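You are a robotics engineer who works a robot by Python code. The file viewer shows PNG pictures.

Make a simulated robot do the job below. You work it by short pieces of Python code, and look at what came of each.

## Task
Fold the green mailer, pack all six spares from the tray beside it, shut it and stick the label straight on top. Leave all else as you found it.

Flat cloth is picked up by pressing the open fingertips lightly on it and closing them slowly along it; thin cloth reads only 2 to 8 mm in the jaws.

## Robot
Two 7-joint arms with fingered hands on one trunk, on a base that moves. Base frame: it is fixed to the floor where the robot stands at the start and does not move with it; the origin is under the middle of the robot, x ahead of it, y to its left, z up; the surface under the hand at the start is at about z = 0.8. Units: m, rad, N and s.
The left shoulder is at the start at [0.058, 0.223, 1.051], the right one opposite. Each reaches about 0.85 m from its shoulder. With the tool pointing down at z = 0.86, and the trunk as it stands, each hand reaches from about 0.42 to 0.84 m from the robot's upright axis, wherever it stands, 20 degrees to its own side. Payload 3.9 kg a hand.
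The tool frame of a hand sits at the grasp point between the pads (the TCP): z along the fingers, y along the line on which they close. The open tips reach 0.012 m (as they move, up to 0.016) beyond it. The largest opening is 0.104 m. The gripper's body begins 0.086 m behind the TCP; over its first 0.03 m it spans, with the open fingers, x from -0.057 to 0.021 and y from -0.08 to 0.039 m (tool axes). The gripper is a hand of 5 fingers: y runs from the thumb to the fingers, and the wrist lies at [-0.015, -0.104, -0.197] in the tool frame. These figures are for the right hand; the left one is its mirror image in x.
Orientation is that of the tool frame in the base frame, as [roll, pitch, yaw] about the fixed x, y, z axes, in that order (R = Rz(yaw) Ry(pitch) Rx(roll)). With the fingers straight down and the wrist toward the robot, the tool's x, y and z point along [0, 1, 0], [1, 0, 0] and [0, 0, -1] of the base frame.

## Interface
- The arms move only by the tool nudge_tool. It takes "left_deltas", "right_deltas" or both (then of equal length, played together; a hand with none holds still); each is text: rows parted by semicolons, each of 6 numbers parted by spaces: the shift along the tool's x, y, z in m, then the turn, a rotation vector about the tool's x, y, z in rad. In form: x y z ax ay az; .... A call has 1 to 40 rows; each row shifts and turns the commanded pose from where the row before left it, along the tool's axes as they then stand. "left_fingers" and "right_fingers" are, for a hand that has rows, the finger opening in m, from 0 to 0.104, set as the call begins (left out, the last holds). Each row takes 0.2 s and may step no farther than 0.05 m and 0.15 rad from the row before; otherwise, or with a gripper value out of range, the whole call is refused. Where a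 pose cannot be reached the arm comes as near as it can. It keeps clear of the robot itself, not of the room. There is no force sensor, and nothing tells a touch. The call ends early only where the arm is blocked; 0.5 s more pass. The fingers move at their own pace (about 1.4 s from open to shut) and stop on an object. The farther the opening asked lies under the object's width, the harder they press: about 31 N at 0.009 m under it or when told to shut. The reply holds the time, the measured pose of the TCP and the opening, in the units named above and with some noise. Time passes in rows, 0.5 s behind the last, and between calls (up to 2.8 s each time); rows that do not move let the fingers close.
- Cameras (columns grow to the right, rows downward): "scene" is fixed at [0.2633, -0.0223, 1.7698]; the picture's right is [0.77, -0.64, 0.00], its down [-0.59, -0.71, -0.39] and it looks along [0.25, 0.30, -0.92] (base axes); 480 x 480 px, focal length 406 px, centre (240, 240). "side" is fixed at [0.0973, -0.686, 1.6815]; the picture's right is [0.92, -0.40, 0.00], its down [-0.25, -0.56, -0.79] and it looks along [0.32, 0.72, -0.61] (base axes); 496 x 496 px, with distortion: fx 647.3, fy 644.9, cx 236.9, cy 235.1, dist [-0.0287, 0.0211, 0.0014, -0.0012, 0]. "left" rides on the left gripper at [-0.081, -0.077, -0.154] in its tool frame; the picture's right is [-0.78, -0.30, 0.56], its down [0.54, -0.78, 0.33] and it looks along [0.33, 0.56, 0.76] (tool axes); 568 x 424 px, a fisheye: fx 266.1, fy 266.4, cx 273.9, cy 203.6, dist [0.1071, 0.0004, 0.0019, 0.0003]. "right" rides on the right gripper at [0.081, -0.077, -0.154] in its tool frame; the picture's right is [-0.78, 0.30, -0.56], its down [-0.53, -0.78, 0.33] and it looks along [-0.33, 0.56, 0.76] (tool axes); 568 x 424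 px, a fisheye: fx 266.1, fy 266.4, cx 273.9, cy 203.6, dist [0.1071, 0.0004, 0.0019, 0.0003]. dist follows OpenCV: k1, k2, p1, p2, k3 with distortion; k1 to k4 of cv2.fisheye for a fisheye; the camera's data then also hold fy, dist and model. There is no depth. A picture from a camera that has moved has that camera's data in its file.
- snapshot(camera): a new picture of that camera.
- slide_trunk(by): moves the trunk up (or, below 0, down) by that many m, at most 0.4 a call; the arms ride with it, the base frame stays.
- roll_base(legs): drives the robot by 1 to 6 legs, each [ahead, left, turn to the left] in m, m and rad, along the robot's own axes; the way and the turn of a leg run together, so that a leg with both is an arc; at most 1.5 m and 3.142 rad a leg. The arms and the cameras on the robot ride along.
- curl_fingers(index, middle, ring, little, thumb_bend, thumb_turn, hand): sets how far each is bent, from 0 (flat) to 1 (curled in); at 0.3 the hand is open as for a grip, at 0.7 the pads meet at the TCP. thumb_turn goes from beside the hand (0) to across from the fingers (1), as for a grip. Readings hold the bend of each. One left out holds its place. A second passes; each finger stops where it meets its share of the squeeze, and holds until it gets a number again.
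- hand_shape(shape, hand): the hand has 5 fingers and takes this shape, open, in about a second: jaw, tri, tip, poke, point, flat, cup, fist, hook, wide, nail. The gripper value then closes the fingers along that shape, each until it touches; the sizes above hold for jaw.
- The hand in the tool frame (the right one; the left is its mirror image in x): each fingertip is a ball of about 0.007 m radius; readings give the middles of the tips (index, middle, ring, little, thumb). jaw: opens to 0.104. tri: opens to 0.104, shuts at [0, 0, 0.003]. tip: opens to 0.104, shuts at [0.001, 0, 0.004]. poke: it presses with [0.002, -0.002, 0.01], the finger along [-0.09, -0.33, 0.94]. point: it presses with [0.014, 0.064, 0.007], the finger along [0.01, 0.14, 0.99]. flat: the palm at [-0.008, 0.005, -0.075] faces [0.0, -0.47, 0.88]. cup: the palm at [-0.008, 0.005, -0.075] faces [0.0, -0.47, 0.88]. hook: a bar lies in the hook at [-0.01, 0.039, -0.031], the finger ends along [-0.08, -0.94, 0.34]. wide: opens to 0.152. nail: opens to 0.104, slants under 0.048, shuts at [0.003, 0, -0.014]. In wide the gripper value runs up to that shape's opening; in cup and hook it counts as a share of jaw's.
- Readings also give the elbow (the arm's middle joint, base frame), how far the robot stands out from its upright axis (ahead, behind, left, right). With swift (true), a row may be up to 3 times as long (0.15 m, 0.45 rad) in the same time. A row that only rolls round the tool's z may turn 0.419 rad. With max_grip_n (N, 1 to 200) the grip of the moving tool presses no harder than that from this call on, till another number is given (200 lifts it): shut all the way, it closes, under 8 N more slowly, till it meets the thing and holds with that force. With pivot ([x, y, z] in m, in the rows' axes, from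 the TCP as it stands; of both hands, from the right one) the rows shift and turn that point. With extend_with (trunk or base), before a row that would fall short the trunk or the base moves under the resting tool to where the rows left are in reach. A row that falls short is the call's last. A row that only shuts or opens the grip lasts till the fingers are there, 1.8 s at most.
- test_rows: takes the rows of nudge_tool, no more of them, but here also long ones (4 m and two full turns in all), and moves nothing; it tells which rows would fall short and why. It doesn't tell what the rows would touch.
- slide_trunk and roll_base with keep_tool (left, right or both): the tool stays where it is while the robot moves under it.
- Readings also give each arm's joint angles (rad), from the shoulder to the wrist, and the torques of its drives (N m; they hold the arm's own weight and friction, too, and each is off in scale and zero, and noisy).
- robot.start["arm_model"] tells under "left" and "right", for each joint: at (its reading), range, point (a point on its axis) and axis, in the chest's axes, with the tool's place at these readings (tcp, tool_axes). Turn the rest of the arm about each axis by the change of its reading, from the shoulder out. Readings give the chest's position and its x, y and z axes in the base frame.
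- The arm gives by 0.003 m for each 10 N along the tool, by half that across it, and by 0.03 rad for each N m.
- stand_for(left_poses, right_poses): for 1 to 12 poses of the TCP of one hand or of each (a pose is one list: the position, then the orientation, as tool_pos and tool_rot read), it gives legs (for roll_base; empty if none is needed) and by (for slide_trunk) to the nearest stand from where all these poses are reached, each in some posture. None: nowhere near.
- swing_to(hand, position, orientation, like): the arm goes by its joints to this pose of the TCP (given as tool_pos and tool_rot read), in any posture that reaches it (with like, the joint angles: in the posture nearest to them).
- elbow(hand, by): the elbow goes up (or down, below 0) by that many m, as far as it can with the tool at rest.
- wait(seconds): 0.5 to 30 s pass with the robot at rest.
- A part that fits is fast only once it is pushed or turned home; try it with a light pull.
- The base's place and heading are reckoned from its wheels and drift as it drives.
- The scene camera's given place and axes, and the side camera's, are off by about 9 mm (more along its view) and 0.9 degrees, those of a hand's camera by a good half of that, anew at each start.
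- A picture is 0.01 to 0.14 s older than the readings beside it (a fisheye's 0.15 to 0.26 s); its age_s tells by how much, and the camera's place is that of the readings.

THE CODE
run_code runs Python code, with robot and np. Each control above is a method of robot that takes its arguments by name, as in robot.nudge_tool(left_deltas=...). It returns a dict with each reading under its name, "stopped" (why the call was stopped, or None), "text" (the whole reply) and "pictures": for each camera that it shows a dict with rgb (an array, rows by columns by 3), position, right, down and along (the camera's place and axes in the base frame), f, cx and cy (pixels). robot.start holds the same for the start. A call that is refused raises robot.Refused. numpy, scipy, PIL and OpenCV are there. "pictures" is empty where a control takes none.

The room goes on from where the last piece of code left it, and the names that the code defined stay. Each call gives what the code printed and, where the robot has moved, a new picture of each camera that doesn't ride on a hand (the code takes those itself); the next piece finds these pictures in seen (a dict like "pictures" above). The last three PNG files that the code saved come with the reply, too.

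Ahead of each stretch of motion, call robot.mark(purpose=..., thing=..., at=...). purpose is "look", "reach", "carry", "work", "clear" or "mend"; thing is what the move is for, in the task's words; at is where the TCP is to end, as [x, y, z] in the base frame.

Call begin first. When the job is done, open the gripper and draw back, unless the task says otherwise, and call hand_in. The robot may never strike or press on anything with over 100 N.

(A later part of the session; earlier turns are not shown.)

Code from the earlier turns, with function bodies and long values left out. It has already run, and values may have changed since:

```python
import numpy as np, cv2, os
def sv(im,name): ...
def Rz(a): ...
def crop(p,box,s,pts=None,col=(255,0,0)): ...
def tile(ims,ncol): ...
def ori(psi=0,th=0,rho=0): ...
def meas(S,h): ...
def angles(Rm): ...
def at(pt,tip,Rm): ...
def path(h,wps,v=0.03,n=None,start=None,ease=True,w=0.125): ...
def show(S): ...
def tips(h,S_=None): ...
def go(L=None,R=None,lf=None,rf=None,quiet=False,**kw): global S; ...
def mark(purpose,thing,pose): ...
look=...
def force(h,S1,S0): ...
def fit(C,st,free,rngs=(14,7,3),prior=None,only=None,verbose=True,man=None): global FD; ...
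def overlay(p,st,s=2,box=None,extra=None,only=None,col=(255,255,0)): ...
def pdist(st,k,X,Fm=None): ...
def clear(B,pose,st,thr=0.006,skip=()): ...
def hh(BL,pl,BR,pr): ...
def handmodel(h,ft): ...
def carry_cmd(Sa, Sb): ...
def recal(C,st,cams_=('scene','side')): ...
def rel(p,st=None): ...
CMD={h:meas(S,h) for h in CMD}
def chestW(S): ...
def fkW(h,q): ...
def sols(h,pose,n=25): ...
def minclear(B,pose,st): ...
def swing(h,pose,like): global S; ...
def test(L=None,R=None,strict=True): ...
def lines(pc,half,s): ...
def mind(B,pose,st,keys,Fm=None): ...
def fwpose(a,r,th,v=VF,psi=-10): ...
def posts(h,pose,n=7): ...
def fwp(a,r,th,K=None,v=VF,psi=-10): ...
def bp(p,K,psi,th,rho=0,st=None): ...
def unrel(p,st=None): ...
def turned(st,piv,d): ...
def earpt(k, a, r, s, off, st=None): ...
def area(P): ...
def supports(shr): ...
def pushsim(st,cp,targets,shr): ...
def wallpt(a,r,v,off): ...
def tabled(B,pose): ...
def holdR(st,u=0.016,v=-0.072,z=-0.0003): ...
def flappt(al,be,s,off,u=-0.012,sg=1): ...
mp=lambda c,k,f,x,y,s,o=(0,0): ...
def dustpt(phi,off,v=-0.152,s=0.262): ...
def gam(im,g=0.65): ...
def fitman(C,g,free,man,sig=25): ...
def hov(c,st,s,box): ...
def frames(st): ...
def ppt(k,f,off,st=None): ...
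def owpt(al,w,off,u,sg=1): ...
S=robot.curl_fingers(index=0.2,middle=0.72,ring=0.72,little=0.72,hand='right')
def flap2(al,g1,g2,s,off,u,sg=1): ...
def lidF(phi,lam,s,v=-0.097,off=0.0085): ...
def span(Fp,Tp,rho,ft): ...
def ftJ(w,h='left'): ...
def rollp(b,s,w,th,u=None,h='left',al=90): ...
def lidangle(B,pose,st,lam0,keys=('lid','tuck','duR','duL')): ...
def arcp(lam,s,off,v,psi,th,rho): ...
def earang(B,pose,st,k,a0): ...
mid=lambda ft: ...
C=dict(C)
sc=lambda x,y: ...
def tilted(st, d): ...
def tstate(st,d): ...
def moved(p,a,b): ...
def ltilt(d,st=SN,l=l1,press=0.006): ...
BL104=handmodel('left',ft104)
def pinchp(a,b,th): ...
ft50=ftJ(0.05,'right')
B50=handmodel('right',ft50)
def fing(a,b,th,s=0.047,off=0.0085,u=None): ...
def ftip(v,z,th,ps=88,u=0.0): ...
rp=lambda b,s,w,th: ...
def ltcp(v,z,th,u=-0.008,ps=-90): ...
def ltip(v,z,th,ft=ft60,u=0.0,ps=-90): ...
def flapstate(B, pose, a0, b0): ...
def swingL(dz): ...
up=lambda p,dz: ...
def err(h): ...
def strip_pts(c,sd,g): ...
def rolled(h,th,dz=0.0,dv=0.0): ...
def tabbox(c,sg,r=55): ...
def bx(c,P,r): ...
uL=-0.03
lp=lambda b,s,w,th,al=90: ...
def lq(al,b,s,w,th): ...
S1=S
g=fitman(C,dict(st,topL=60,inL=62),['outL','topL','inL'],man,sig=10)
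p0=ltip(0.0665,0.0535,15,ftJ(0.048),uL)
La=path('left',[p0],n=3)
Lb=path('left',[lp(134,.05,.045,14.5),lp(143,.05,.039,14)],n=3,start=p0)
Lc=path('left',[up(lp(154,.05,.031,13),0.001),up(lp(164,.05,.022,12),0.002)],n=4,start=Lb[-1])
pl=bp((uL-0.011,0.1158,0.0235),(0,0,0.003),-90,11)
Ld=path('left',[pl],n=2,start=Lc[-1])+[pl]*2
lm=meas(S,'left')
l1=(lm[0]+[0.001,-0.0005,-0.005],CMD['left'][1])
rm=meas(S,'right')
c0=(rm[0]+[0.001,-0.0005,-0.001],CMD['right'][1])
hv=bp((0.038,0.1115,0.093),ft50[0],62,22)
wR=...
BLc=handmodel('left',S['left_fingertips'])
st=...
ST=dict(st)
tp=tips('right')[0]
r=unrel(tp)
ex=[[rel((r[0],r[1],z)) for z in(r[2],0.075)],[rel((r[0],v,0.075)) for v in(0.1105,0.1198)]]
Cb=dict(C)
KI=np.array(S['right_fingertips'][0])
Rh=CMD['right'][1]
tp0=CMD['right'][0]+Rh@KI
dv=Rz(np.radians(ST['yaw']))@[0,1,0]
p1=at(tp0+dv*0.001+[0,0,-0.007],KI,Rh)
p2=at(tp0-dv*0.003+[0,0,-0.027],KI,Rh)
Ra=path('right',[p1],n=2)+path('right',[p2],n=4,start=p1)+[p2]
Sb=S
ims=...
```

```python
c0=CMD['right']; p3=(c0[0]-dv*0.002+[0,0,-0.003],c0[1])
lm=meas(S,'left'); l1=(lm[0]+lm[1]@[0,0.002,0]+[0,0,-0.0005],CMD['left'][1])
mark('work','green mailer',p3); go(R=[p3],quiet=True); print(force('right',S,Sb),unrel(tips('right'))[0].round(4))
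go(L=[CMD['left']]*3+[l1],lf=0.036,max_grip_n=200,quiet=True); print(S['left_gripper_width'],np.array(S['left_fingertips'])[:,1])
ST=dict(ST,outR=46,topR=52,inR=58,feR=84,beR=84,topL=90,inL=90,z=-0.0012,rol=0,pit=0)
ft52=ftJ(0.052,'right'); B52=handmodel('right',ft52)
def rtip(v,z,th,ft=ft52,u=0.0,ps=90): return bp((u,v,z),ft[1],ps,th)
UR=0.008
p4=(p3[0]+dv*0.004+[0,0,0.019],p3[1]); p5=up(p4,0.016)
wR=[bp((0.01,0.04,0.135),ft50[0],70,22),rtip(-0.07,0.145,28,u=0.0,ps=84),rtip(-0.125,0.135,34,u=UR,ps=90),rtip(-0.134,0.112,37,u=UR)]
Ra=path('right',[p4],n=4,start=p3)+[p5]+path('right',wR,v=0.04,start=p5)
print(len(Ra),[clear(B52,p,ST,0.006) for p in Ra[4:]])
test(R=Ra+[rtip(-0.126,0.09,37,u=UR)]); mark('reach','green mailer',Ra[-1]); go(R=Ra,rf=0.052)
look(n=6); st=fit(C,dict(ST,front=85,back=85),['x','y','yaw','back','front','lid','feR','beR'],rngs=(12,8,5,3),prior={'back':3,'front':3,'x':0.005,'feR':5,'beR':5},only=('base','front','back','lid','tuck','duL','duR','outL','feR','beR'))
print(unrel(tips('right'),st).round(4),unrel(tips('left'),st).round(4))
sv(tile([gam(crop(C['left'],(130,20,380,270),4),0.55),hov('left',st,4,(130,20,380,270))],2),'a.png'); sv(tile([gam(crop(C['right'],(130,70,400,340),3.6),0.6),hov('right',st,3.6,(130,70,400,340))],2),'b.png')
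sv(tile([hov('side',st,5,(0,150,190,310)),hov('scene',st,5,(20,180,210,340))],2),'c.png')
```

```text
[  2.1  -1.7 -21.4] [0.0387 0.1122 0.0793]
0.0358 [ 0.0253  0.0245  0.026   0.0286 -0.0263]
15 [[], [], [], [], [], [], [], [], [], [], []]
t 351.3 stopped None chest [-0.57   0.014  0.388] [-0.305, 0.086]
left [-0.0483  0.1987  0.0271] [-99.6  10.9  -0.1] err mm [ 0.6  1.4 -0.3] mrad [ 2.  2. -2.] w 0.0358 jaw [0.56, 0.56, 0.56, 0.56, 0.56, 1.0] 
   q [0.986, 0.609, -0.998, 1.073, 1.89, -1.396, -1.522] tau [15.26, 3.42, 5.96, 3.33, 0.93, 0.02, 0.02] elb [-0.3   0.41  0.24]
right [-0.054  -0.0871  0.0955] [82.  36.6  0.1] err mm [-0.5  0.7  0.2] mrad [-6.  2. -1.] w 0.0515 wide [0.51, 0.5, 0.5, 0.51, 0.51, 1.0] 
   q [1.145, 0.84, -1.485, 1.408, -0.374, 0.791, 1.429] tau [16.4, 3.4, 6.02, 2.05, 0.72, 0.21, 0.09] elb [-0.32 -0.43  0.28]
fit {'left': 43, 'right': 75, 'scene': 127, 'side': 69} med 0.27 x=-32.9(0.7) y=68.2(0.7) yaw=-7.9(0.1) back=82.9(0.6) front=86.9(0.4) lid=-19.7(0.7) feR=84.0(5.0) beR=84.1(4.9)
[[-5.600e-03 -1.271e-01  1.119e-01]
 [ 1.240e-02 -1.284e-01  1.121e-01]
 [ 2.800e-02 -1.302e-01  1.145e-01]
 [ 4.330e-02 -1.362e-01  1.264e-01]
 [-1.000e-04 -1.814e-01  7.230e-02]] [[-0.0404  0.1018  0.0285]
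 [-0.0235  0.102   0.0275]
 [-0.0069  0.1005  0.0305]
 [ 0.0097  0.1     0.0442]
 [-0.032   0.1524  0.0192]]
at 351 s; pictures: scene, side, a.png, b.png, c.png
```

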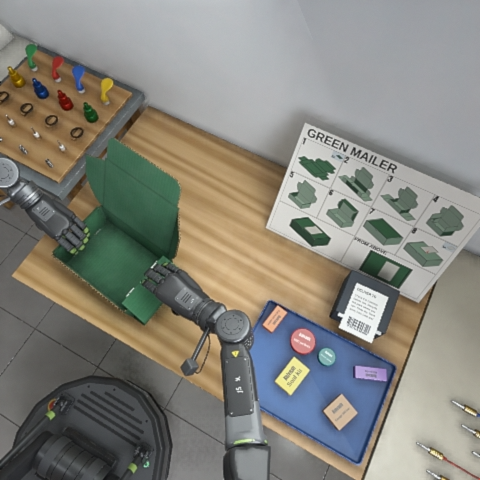

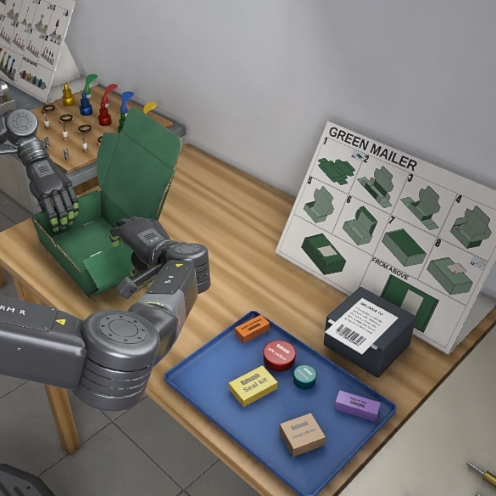

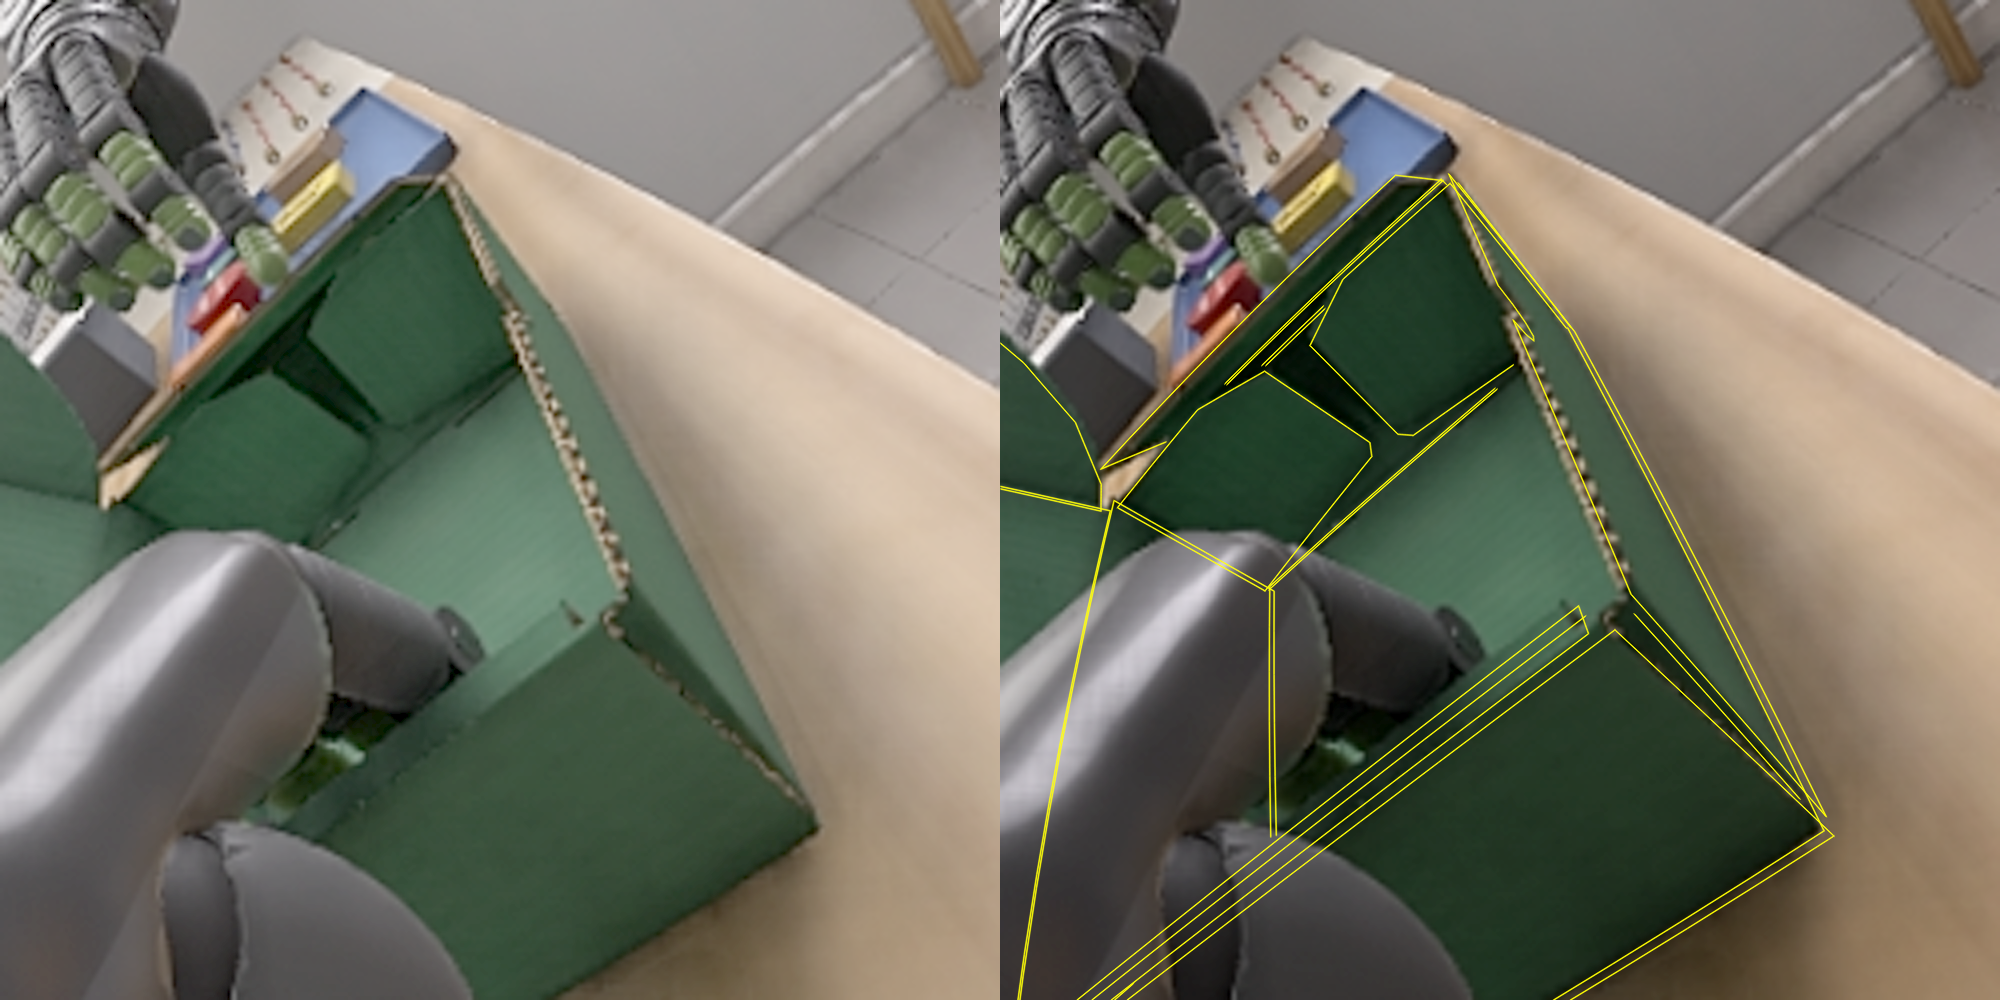

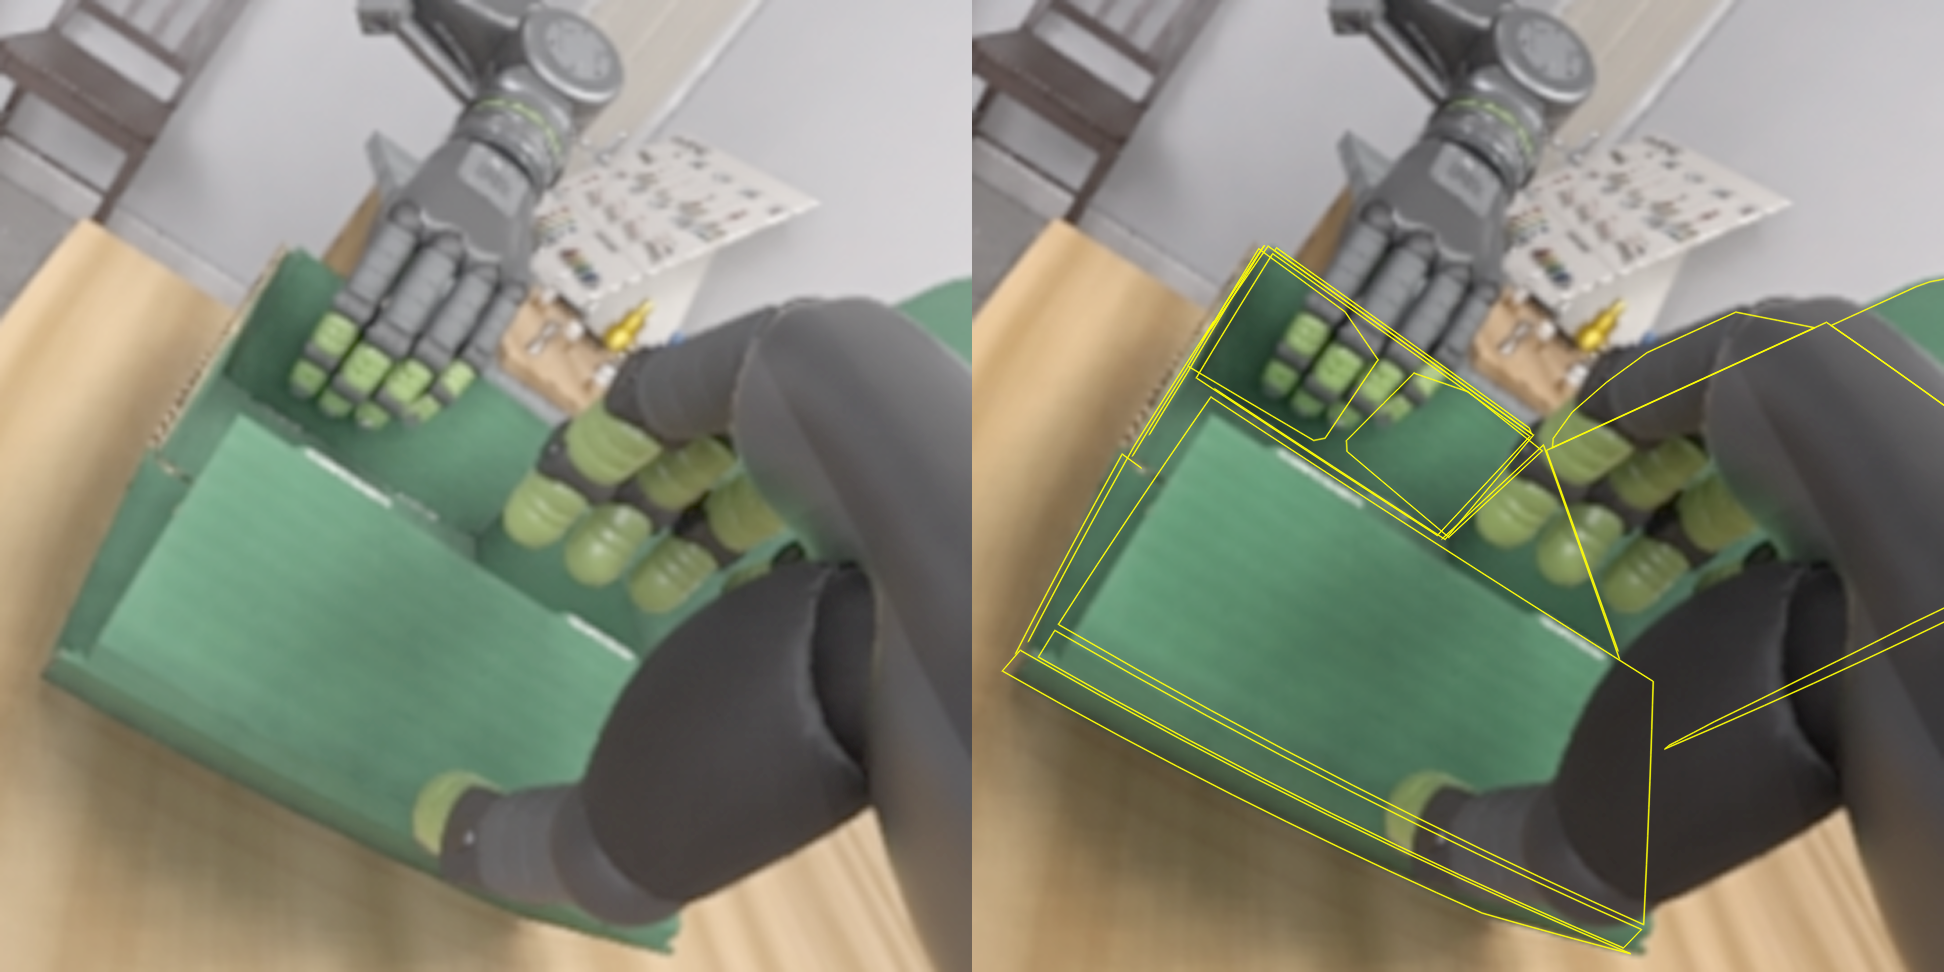

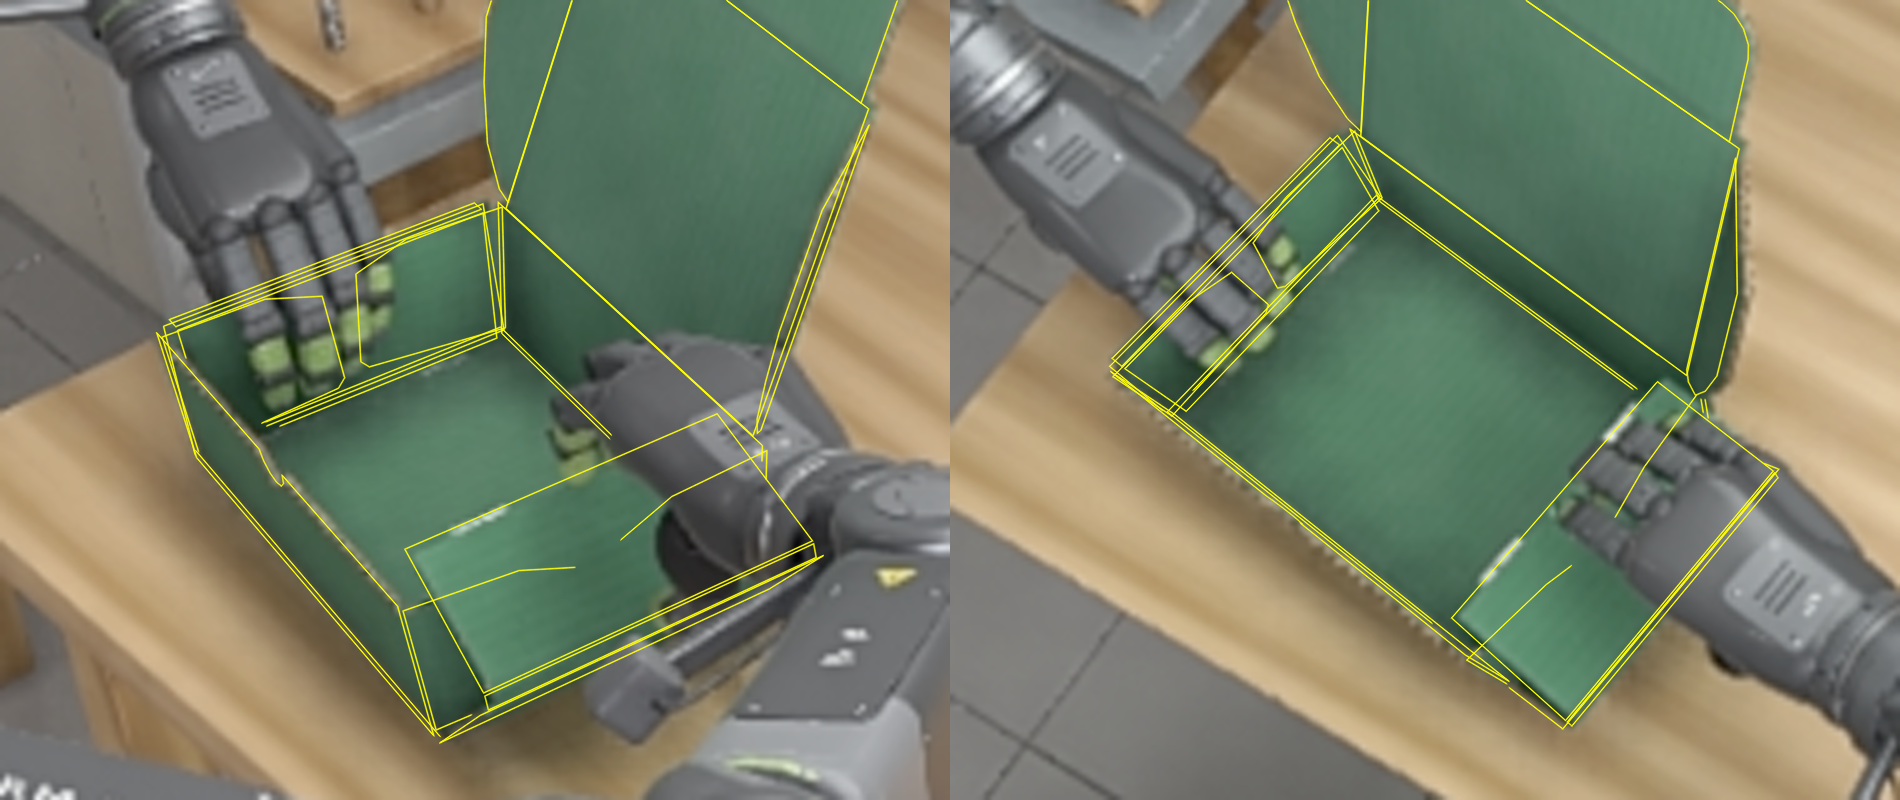

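```python
ST=dict(st,x=-0.0312,y=0.0695,front=85,back=84.8)
man=[mp('right','inR',(-0.0705,-0.266),240,415,3.6,(130,70)),mp('right','inR',(-0.074,-0.1967),100,640,3.6,(130,70)),mp('left','inR',(-0.0705,-0.266),395,178,4,(130,20)),mp('left','inR',(0.0705,-0.266),100,468,4,(130,20))]
g=fitman(C,ST,['outR','topR','inR'],man,sig=8)
def wallgrip(al,b,s,w,gap=0.0,u=UR):
    ft=ftJ(w,'right'); P=flap2(al,.47*b,.53*b,s,0.0085,u,-1); s2=dict(ST,outR=al,topR=.47*b,inR=.53*b); Fm=frames(s2); best=None
    for th in np.arange(60,0,-0.5):
        p=bp(P,ft[1],90,th); T=np.r_[p[0]+p[1]@ft[4],0.007][None]; d=pdist(s2,'outR',T,Fm)[0]
        n=unrel(T[0,:3]); side=(-n[1]-0.1185)*np.sin(np.radians(al))-n[2]*np.cos(np.radians(al))
        sw=(-n[1]-0.1185)*np.cos(np.radians(al))+n[2]*np.sin(np.radians(al))
        if side>0 and sw<0.069 and (best is None or abs(d-gap)<best[0]): best=(abs(d-gap),th,p,n,sw,d)
    return best
for al,b in((46,110),(52,111),(60,111),(70,110),(80,110),(90,114),(90,122)):
  for w in(0.052,0.058):
    r=wallgrip(al,b,0.052,w); print(al,b,w,r and (r[1],r[3].round(3),round(r[4],3),round(r[5],4)))
```

```text
[1.6 3.9 0.6 0.8] {'outR': 43.872, 'topR': 52.213, 'inR': 59.951}
46 110 0.052 (np.float64(58.5), array([-0.003, -0.16 ,  0.031]), np.float64(0.051), np.float64(-0.0))
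46 110 0.058 (np.float64(60.0), array([-0.003, -0.161,  0.025]), np.float64(0.047), np.float64(0.0053))
52 111 0.052 (np.float64(53.0), array([-0.003, -0.155,  0.034]), np.float64(0.049), np.float64(-0.0))
52 111 0.058 (np.float64(60.0), array([-0.003, -0.151,  0.024]), np.float64(0.039), np.float64(0.0031))
60 111 0.052 (np.float64(45.0), array([-0.003, -0.15 ,  0.038]), np.float64(0.049), np.float64(-0.0))
60 111 0.058 (np.float64(58.0), array([-0.003, -0.142,  0.024]), np.float64(0.032), np.float64(0.0001))
70 110 0.052 (np.float64(34.5), array([-0.003, -0.143,  0.045]), np.float64(0.051), np.float64(-0.0001))
70 110 0.058 (np.float64(48.0), array([-0.003, -0.137,  0.028]), np.float64(0.033), np.float64(-0.0001))
80 110 0.052 (np.float64(24.0), array([-0.003, -0.136,  0.049]), np.float64(0.051), np.float64(0.0001))
80 110 0.058 (np.float64(38.0), array([-0.003, -0.132,  0.031]), np.float64(0.033), np.float64(-0.0001))
90 114 0.052 (np.float64(16.5), array([-0.003, -0.127,  0.045]), np.float64(0.045), np.float64(0.0))
90 114 0.058 (np.float64(29.0), array([-0.003, -0.127,  0.028]), np.float64(0.028), np.float64(-0.0001))
90 122 0.052 (np.float64(22.5), array([-0.003, -0.127,  0.031]), np.float64(0.031), np.float64(-0.0001))
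90 122 0.058 (np.float64(32.5), array([-0.003, -0.127,  0.017]), np.float64(0.017), np.float64(-0.0001))
at 351 s; pictures: none, as the robot has not moved
```

```python
ST=dict(g); UR=0.012; ft85=ftJ(0.085,'right'); B85=handmodel('right',ft85); ft54=ftJ(0.054,'right'); B54=handmodel('right',ft54)
def wpt(al,sw,off=0.0083): a=np.radians(al); return np.array([UR-0.011,-(0.1185+sw*np.cos(a)+off*np.sin(a)),sw*np.sin(a)-off*np.cos(a)])
def thumbp(P,th,ft): return bp(P,ft[4],90,th)
wA=[thumbp((UR-0.011,-0.192,0.066),38,ft85),thumbp((UR-0.011,-0.186,0.042),38,ft85),thumbp(wpt(42,0.062,0.010),39,ft85)]
Ra=path('right',wA,n=8)
Rb=path('right',[thumbp(wpt(52,0.061),37,ft85),thumbp(wpt(60,0.059),35,ft85),thumbp(wpt(68,0.056),32,ft85)],n=4,start=Ra[-1])
Rc=path('right',[thumbp(wpt(80,0.051),27,ft54),thumbp(wpt(90,0.044),21,ft54),thumbp(wpt(90,0.040),18,ft54)],n=5,start=thumbp(wpt(76,0.054),31,ft54))
def alpha(B,p,a0):
    a=a0
    while a<92 and mind(B,p,dict(ST,outR=a),('outR',))[0]<-0.0005: a+=1
    return a
a=44
for i,p in enumerate(Ra+Rb+Rc):
    B=B85 if i<len(Ra+Rb) else B54; a=alpha(B,p,a); print(a,clear(B,p,dict(ST,outR=a),0.003),end=' | ')
print(unrel(Rc[-1][0]+Rc[-1][1]@ft54[1]).round(4))
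pf=ltcp(0.116,0.026,1,-0.024,-91); pf2=ltcp(0.116,0.0085,-2,-0.024,-91)
La=[CMD['left']]+path('left',[pf],n=4)+path('left',[pf2],n=3,start=pf)
print(clear(BL104,up(pf2,0.0075),ST,0.005))
test(L=La,R=Ra+Rb+Rc); mark('reach','green mailer',Ra[-1]); go(L=La,R=Ra,lf=0.104,rf=0.085)
look(n=4); st=fit(C,dict(ST),['x','y','yaw','back','front','lid'],rngs=(8,5,3),prior={'back':3,'front':3,'x':0.005},only=('base','front','back','lid','tuck','duL','duR','outL','feR','beR'))
print(unrel(tips('right'),st).round(4),unrel(tips('left'),st).round(4))
sv(tile([hov('left',st,4,(130,20,380,270)),hov('right',st,3.6,(130,70,400,340))],2),'a.png')
```

```text
44 [] | 44 [] | 44 [] | 44 [] | 44 [] | 44 [] | 44 [] | 44 ['thumb_tip/outR 3', 'thumb/outR 3', 'thumb/topR 2'] | 49 ['thumb_tip/outR -0', 'thumb/outR 1', 'thumb/topR 1'] | 57 ['thumb_tip/outR -0', 'thumb/outR 2', 'thumb/topR 2'] | 64 ['thumb_tip/outR 0', 'thumb/outR 2', 'thumb/topR 3'] | 69 ['thumb_tip/outR 0', 'thumb/outR 3'] | 78 ['thumb_tip/outR -0'] | 82 ['thumb_tip/outR 0'] | 90 ['thumb_tip/feR 2', 'thumb_tip/beR -0', 'thumb_tip/outR 0'] | 91 ['index_tip/inR 1', 'middle_tip/inR 0', 'thumb_tip/feR 1', 'thumb_tip/beR -1', 'thumb_tip/outR -0'] | 91 ['index_tip/inR -3', 'middle_tip/inR -3', 'ring_tip/inR 1', 'thumb_tip/feR 1', 'thumb_tip/beR -1', 'thumb_tip/outR -0'] | [ 0.012  -0.0607  0.0599]
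['index_tip/base 2', 'middle_tip/table 3', 'middle_tip/base 1']
t 353.4 stopped None chest [-0.571  0.015  0.389] [-0.305, 0.086]
left [-0.0385  0.1865  0.0145] [-98.8  -1.    0.3] err mm [ 0.5 -1.2  6. ] mrad [-19.  -2.   1.] w 0.0963 jaw [0.32, 0.31, 0.3, 0.31, 0.35, 0.98] 
   q [1.042, 0.562, -1.093, 1.121, 1.7, -1.337, -1.37] tau [10.95, 2.46, 3.19, 1.71, -0.59, 0.34, -0.05] elb [-0.29  0.4   0.24]
right [-0.0502 -0.0628  0.0687] [81.9 38.8  0.2] err mm [-1.7 -0.   1.2] mrad [-4.  4. -2.] w 0.0844 wide [0.38, 0.38, 0.37, 0.39, 0.37, 0.98] 
   q [1.072, 0.749, -1.456, 1.319, -0.346, 0.789, 1.351] tau [17.78, 2.27, 5.61, 2.15, 0.75, 0.34, 0.1] elb [-0.31 -0.41  0.26]
fit {'left': 25, 'right': 83, 'scene': 128, 'side': 71} med 0.29 x=-32.0(0.6) y=67.9(0.7) yaw=-8.0(0.1) back=83.1(0.5) front=87.2(0.5) lid=-20.0(0.7)
[[-0.0065 -0.0917  0.0968]
 [ 0.0108 -0.0911  0.0964]
 [ 0.0262 -0.0931  0.1005]
 [ 0.043  -0.1031  0.1113]
 [-0.     -0.1701  0.0347]] [[-0.0304  0.0629  0.0102]
 [-0.0137  0.0573  0.0098]
 [ 0.0025  0.0574  0.0134]
 [ 0.0192  0.0586  0.032 ]
 [-0.0216  0.1754  0.0148]]
at 355 s; pictures: scene, side, a.png
```

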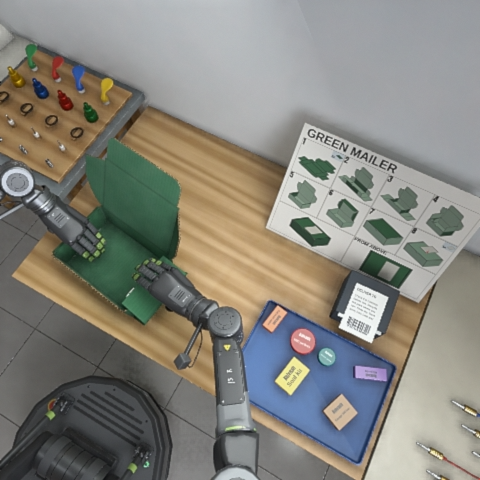

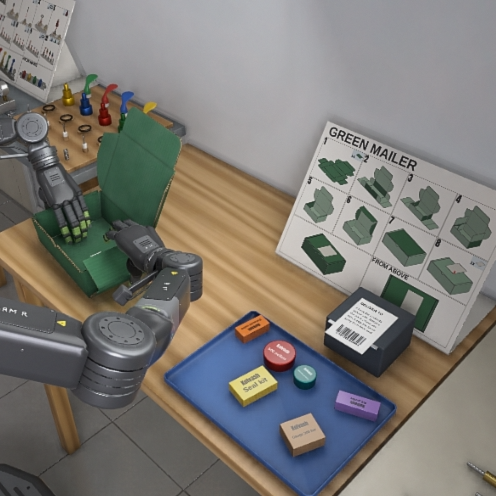

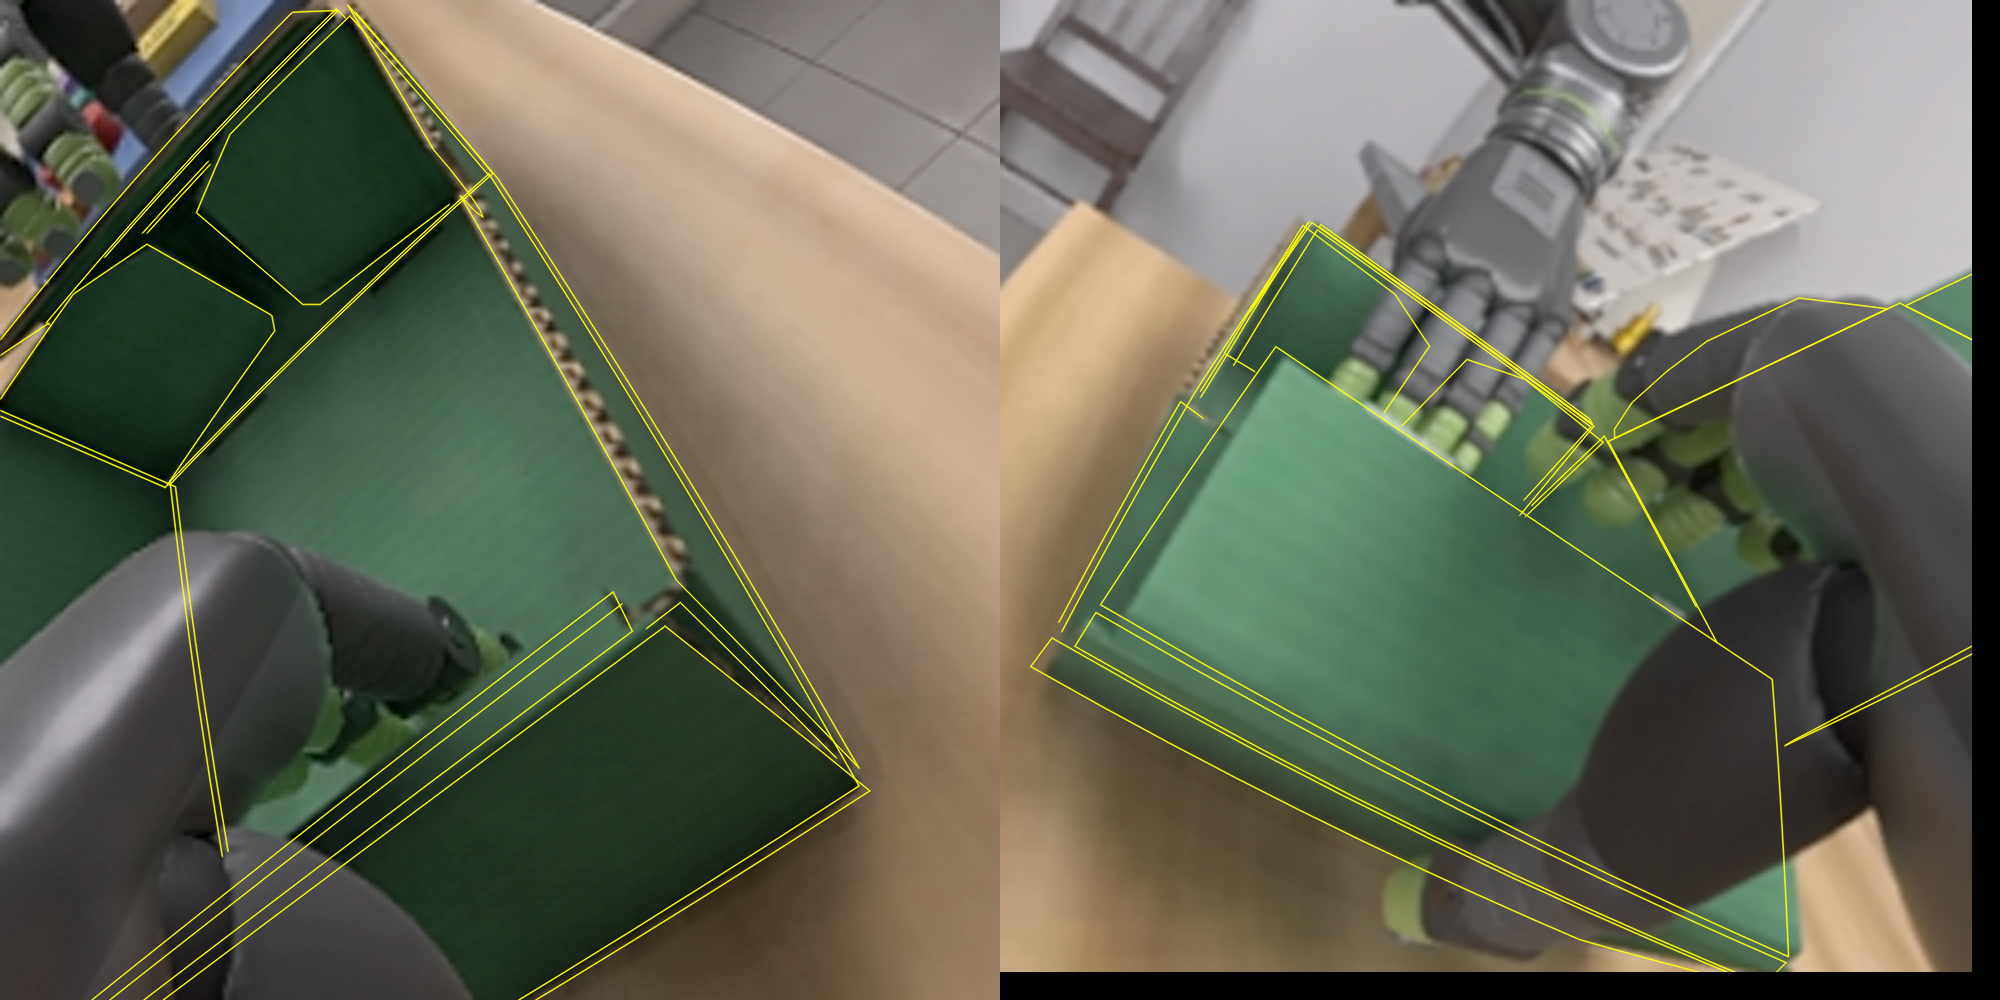

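```python
import inspect, linecache
look()
st=fit(C,ST,['x','y','yaw','front','back','outR','topR','inR','lid'])
print({k:round(v,4) for k,v in ST.items()})
sv(tile([gam(C['left']['rgb'],0.75),gam(C['right']['rgb'],0.75),hov('left',st,1,None),hov('right',st,1,None)],2),'a.png')
sv(tile([crop(C['scene'],(0,0,480,480),2),crop(C['side'],(0,0,496,496),2)],2),'b.png')
for p in Rb[::2]+Rc[::2]: print(p[0].round(4),np.round(angles(p[1]),1))
print(len(Rb),len(Rc))
print(unrel(tips('right')).round(4)); print(unrel(tips('left')).round(4))
# print the last code pieces
import re
ks=sorted([k for k in linecache.cache if re.match(r'code\d+',k)],key=lambda k:int(k[4:]))
print(ks[-5:])
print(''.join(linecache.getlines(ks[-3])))
```

```text
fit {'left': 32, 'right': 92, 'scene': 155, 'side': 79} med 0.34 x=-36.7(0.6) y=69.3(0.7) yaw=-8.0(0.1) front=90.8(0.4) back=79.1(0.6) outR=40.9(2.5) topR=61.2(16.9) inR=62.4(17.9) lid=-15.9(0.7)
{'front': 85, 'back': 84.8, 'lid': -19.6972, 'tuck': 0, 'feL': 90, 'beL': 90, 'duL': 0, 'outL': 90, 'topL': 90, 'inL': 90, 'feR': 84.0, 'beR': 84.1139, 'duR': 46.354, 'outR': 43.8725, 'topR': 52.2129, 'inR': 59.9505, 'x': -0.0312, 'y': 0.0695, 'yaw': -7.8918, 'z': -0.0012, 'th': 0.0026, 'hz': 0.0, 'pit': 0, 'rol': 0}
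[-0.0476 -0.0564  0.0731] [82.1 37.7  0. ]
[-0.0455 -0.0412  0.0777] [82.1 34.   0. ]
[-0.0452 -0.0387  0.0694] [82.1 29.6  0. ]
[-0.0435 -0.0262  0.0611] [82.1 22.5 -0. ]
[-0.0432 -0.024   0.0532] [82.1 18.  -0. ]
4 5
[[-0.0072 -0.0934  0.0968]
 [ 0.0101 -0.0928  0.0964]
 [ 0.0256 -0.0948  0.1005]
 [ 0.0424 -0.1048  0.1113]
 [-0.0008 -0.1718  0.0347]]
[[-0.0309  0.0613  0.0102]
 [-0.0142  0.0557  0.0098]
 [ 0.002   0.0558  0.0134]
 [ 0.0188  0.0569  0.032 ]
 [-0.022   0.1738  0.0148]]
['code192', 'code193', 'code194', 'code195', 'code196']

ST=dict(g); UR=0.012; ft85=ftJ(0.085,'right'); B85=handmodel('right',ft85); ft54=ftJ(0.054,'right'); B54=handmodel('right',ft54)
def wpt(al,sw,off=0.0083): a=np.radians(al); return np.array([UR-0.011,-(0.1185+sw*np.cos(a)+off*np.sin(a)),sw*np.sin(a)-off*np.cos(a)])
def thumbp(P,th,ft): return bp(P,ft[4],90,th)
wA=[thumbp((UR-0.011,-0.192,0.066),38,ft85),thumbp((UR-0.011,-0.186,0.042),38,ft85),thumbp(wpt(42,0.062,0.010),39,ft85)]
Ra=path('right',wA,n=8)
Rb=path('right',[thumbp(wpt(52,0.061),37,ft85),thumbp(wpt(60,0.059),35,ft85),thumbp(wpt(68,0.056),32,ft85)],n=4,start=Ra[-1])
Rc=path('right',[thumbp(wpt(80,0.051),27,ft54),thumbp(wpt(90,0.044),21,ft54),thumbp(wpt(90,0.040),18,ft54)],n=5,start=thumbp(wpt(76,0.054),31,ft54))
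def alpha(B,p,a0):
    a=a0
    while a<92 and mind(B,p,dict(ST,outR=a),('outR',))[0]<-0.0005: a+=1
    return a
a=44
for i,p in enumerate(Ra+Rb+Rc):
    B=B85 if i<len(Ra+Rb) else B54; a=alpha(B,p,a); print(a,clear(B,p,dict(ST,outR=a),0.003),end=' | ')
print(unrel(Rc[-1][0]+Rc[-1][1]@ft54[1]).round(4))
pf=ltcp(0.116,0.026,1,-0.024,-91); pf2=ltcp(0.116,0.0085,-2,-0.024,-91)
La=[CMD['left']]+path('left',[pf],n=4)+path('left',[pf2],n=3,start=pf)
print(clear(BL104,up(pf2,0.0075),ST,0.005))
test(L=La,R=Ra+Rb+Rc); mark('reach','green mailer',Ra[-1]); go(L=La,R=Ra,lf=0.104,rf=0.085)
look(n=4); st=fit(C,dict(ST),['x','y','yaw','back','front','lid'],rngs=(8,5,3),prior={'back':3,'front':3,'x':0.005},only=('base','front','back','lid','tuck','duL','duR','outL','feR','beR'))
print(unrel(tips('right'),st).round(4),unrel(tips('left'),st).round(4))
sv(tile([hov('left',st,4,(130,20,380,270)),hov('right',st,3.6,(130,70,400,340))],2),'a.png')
at 359 s; pictures: a.png, b.png
```

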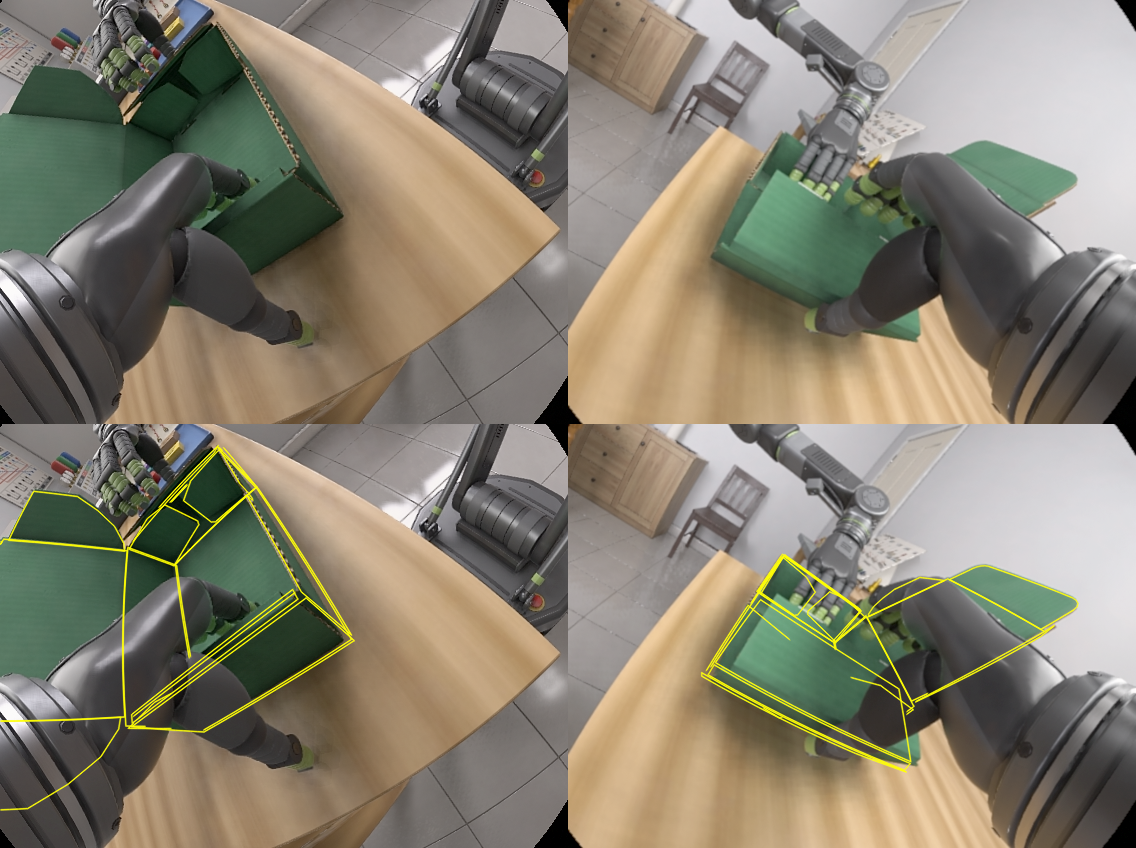

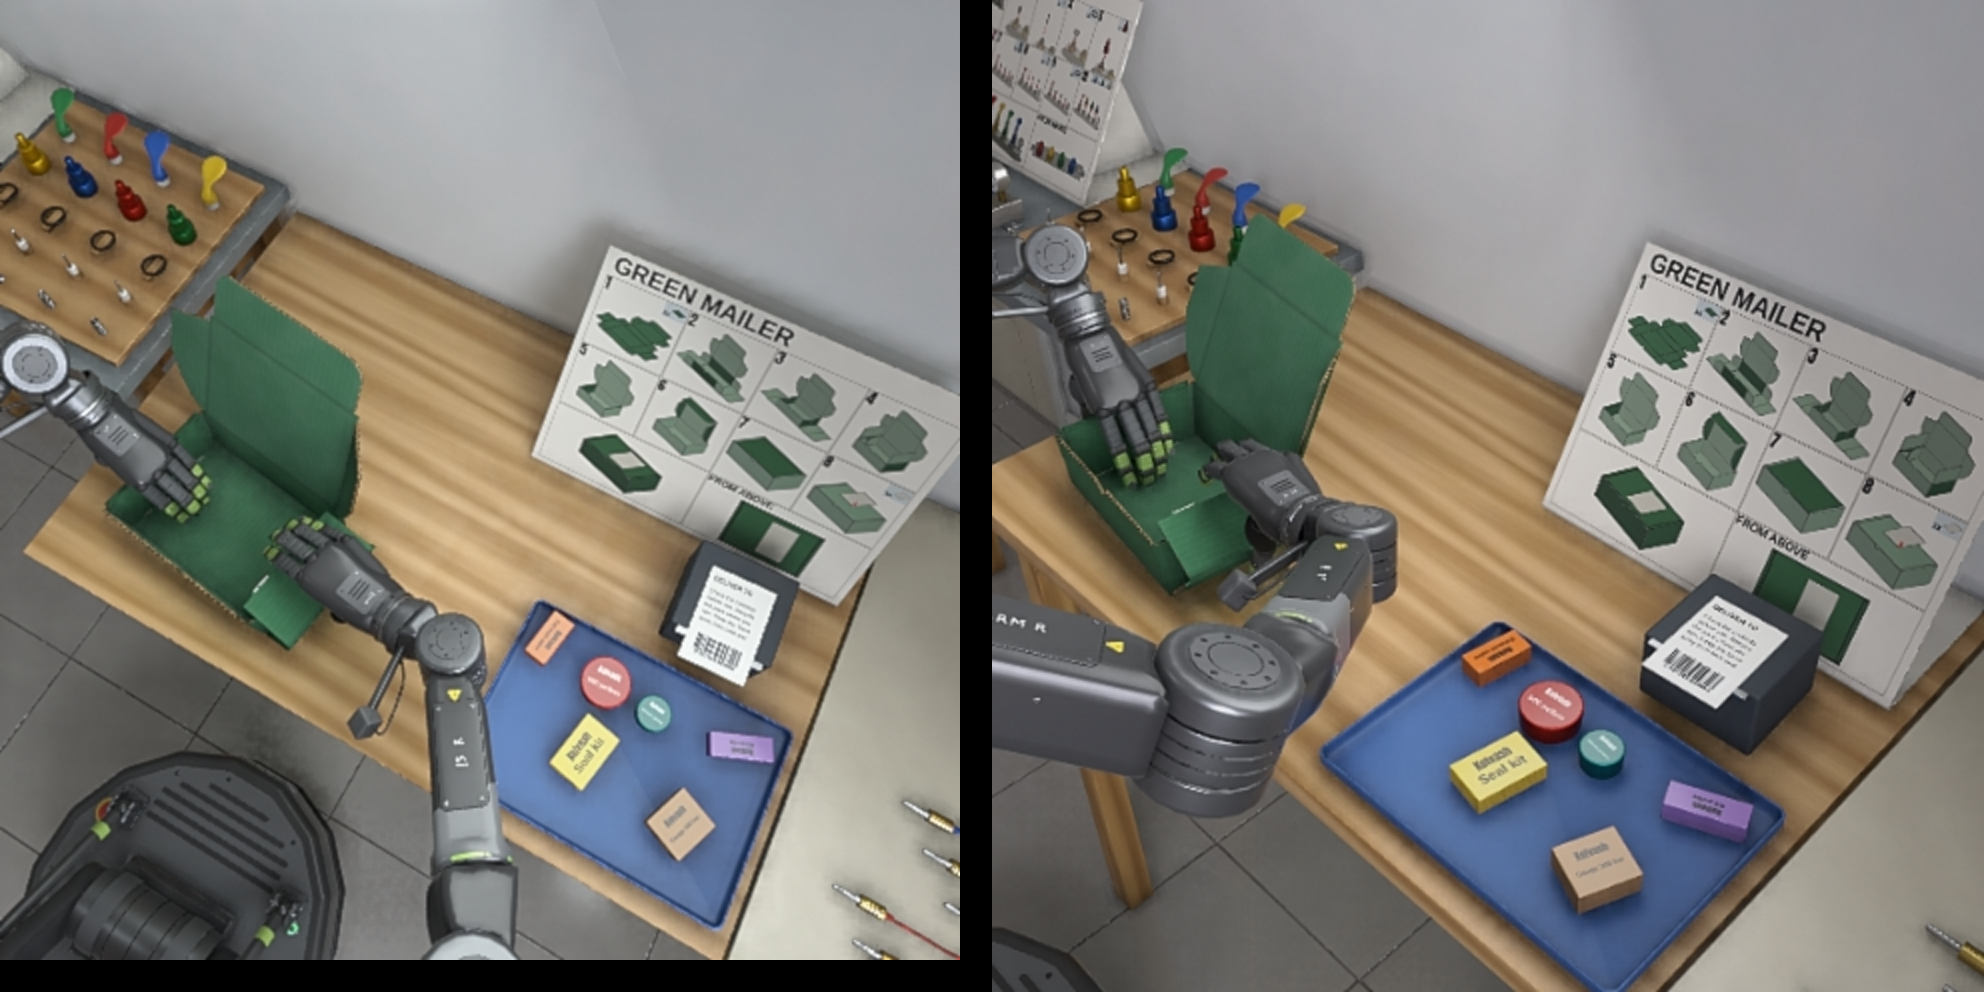

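```python
test(R=Rb+Rc); mark('work','green mailer',Rc[-1]); go(R=Rb,quiet=True); go(R=Rc,rf=0.054)
look(n=3); st=fit(C,dict(ST,outR=90,topR=55,inR=65),['x','y','yaw','back','front','lid'],rngs=(8,5,3),prior={'back':3,'front':3,'x':0.005},only=('base','front','back','lid','tuck','duL','duR','outL'))
print(unrel(tips('right'),st).round(4),unrel(tips('left'),st).round(4),err('right'),err('left'))
sv(tile([gam(crop(C['left'],(100,0,380,280),3.4),0.7),gam(crop(C['right'],(110,70,400,360),3.4),0.7)],2),'a.png')
sv(tile([hov('left',st,3.4,(100,0,380,280)),hov('right',st,3.4,(110,70,400,360))],2),'b.png')
```

```text
t 363.8 stopped None chest [-0.571  0.015  0.388] [-0.305, 0.086]
left [-0.0378  0.1887  0.0147] [-99.   -0.9   0.5] err mm [1.3 1.  6.2] mrad [-20.  -5.  -3.] w 0.0973 jaw [0.31, 0.3, 0.3, 0.31, 0.35, 0.97] 
   q [1.04, 0.565, -1.089, 1.124, 1.702, -1.337, -1.375] tau [11.59, 1.25, 3.21, 1.94, -0.35, 0.69, 0.0] elb [-0.29  0.4   0.24]
right [-0.0453 -0.0237  0.0543] [81.8 17.4  0.1] err mm [-2.1  0.3  1.1] mrad [-10.   2.  -5.] w 0.0578 wide [0.51, 0.49, 0.51, 0.52, 0.45, 1.0] 
   q [1.417, 0.607, -1.85, 1.396, -0.627, 0.559, 1.812] tau [18.65, -1.03, 6.56, 1.21, 0.65, -0.25, 0.1] elb [-0.25 -0.38  0.33]
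fit {'left': 21, 'right': 87, 'scene': 123, 'side': 71} med 0.27 x=-32.8(0.6) y=66.7(0.7) yaw=-7.8(0.1) back=82.7(0.5) front=87.2(0.4) lid=-19.4(0.6)
[[-6.400e-03 -5.950e-02  6.010e-02]
 [ 1.170e-02 -5.700e-02  6.110e-02]
 [ 2.760e-02 -6.020e-02  6.360e-02]
 [ 4.250e-02 -6.280e-02  7.620e-02]
 [ 1.000e-04 -1.258e-01  3.880e-02]] [[-0.0286  0.0646  0.0097]
 [-0.0117  0.0606  0.0101]
 [ 0.0035  0.0609  0.0137]
 [ 0.0202  0.062   0.0324]
 [-0.0198  0.179   0.0149]] [-0.00211736  0.00032128  0.00112505] [0.00126449 0.00096894 0.0062    ]
at 365 s; pictures: scene, side, a.png, b.png
```

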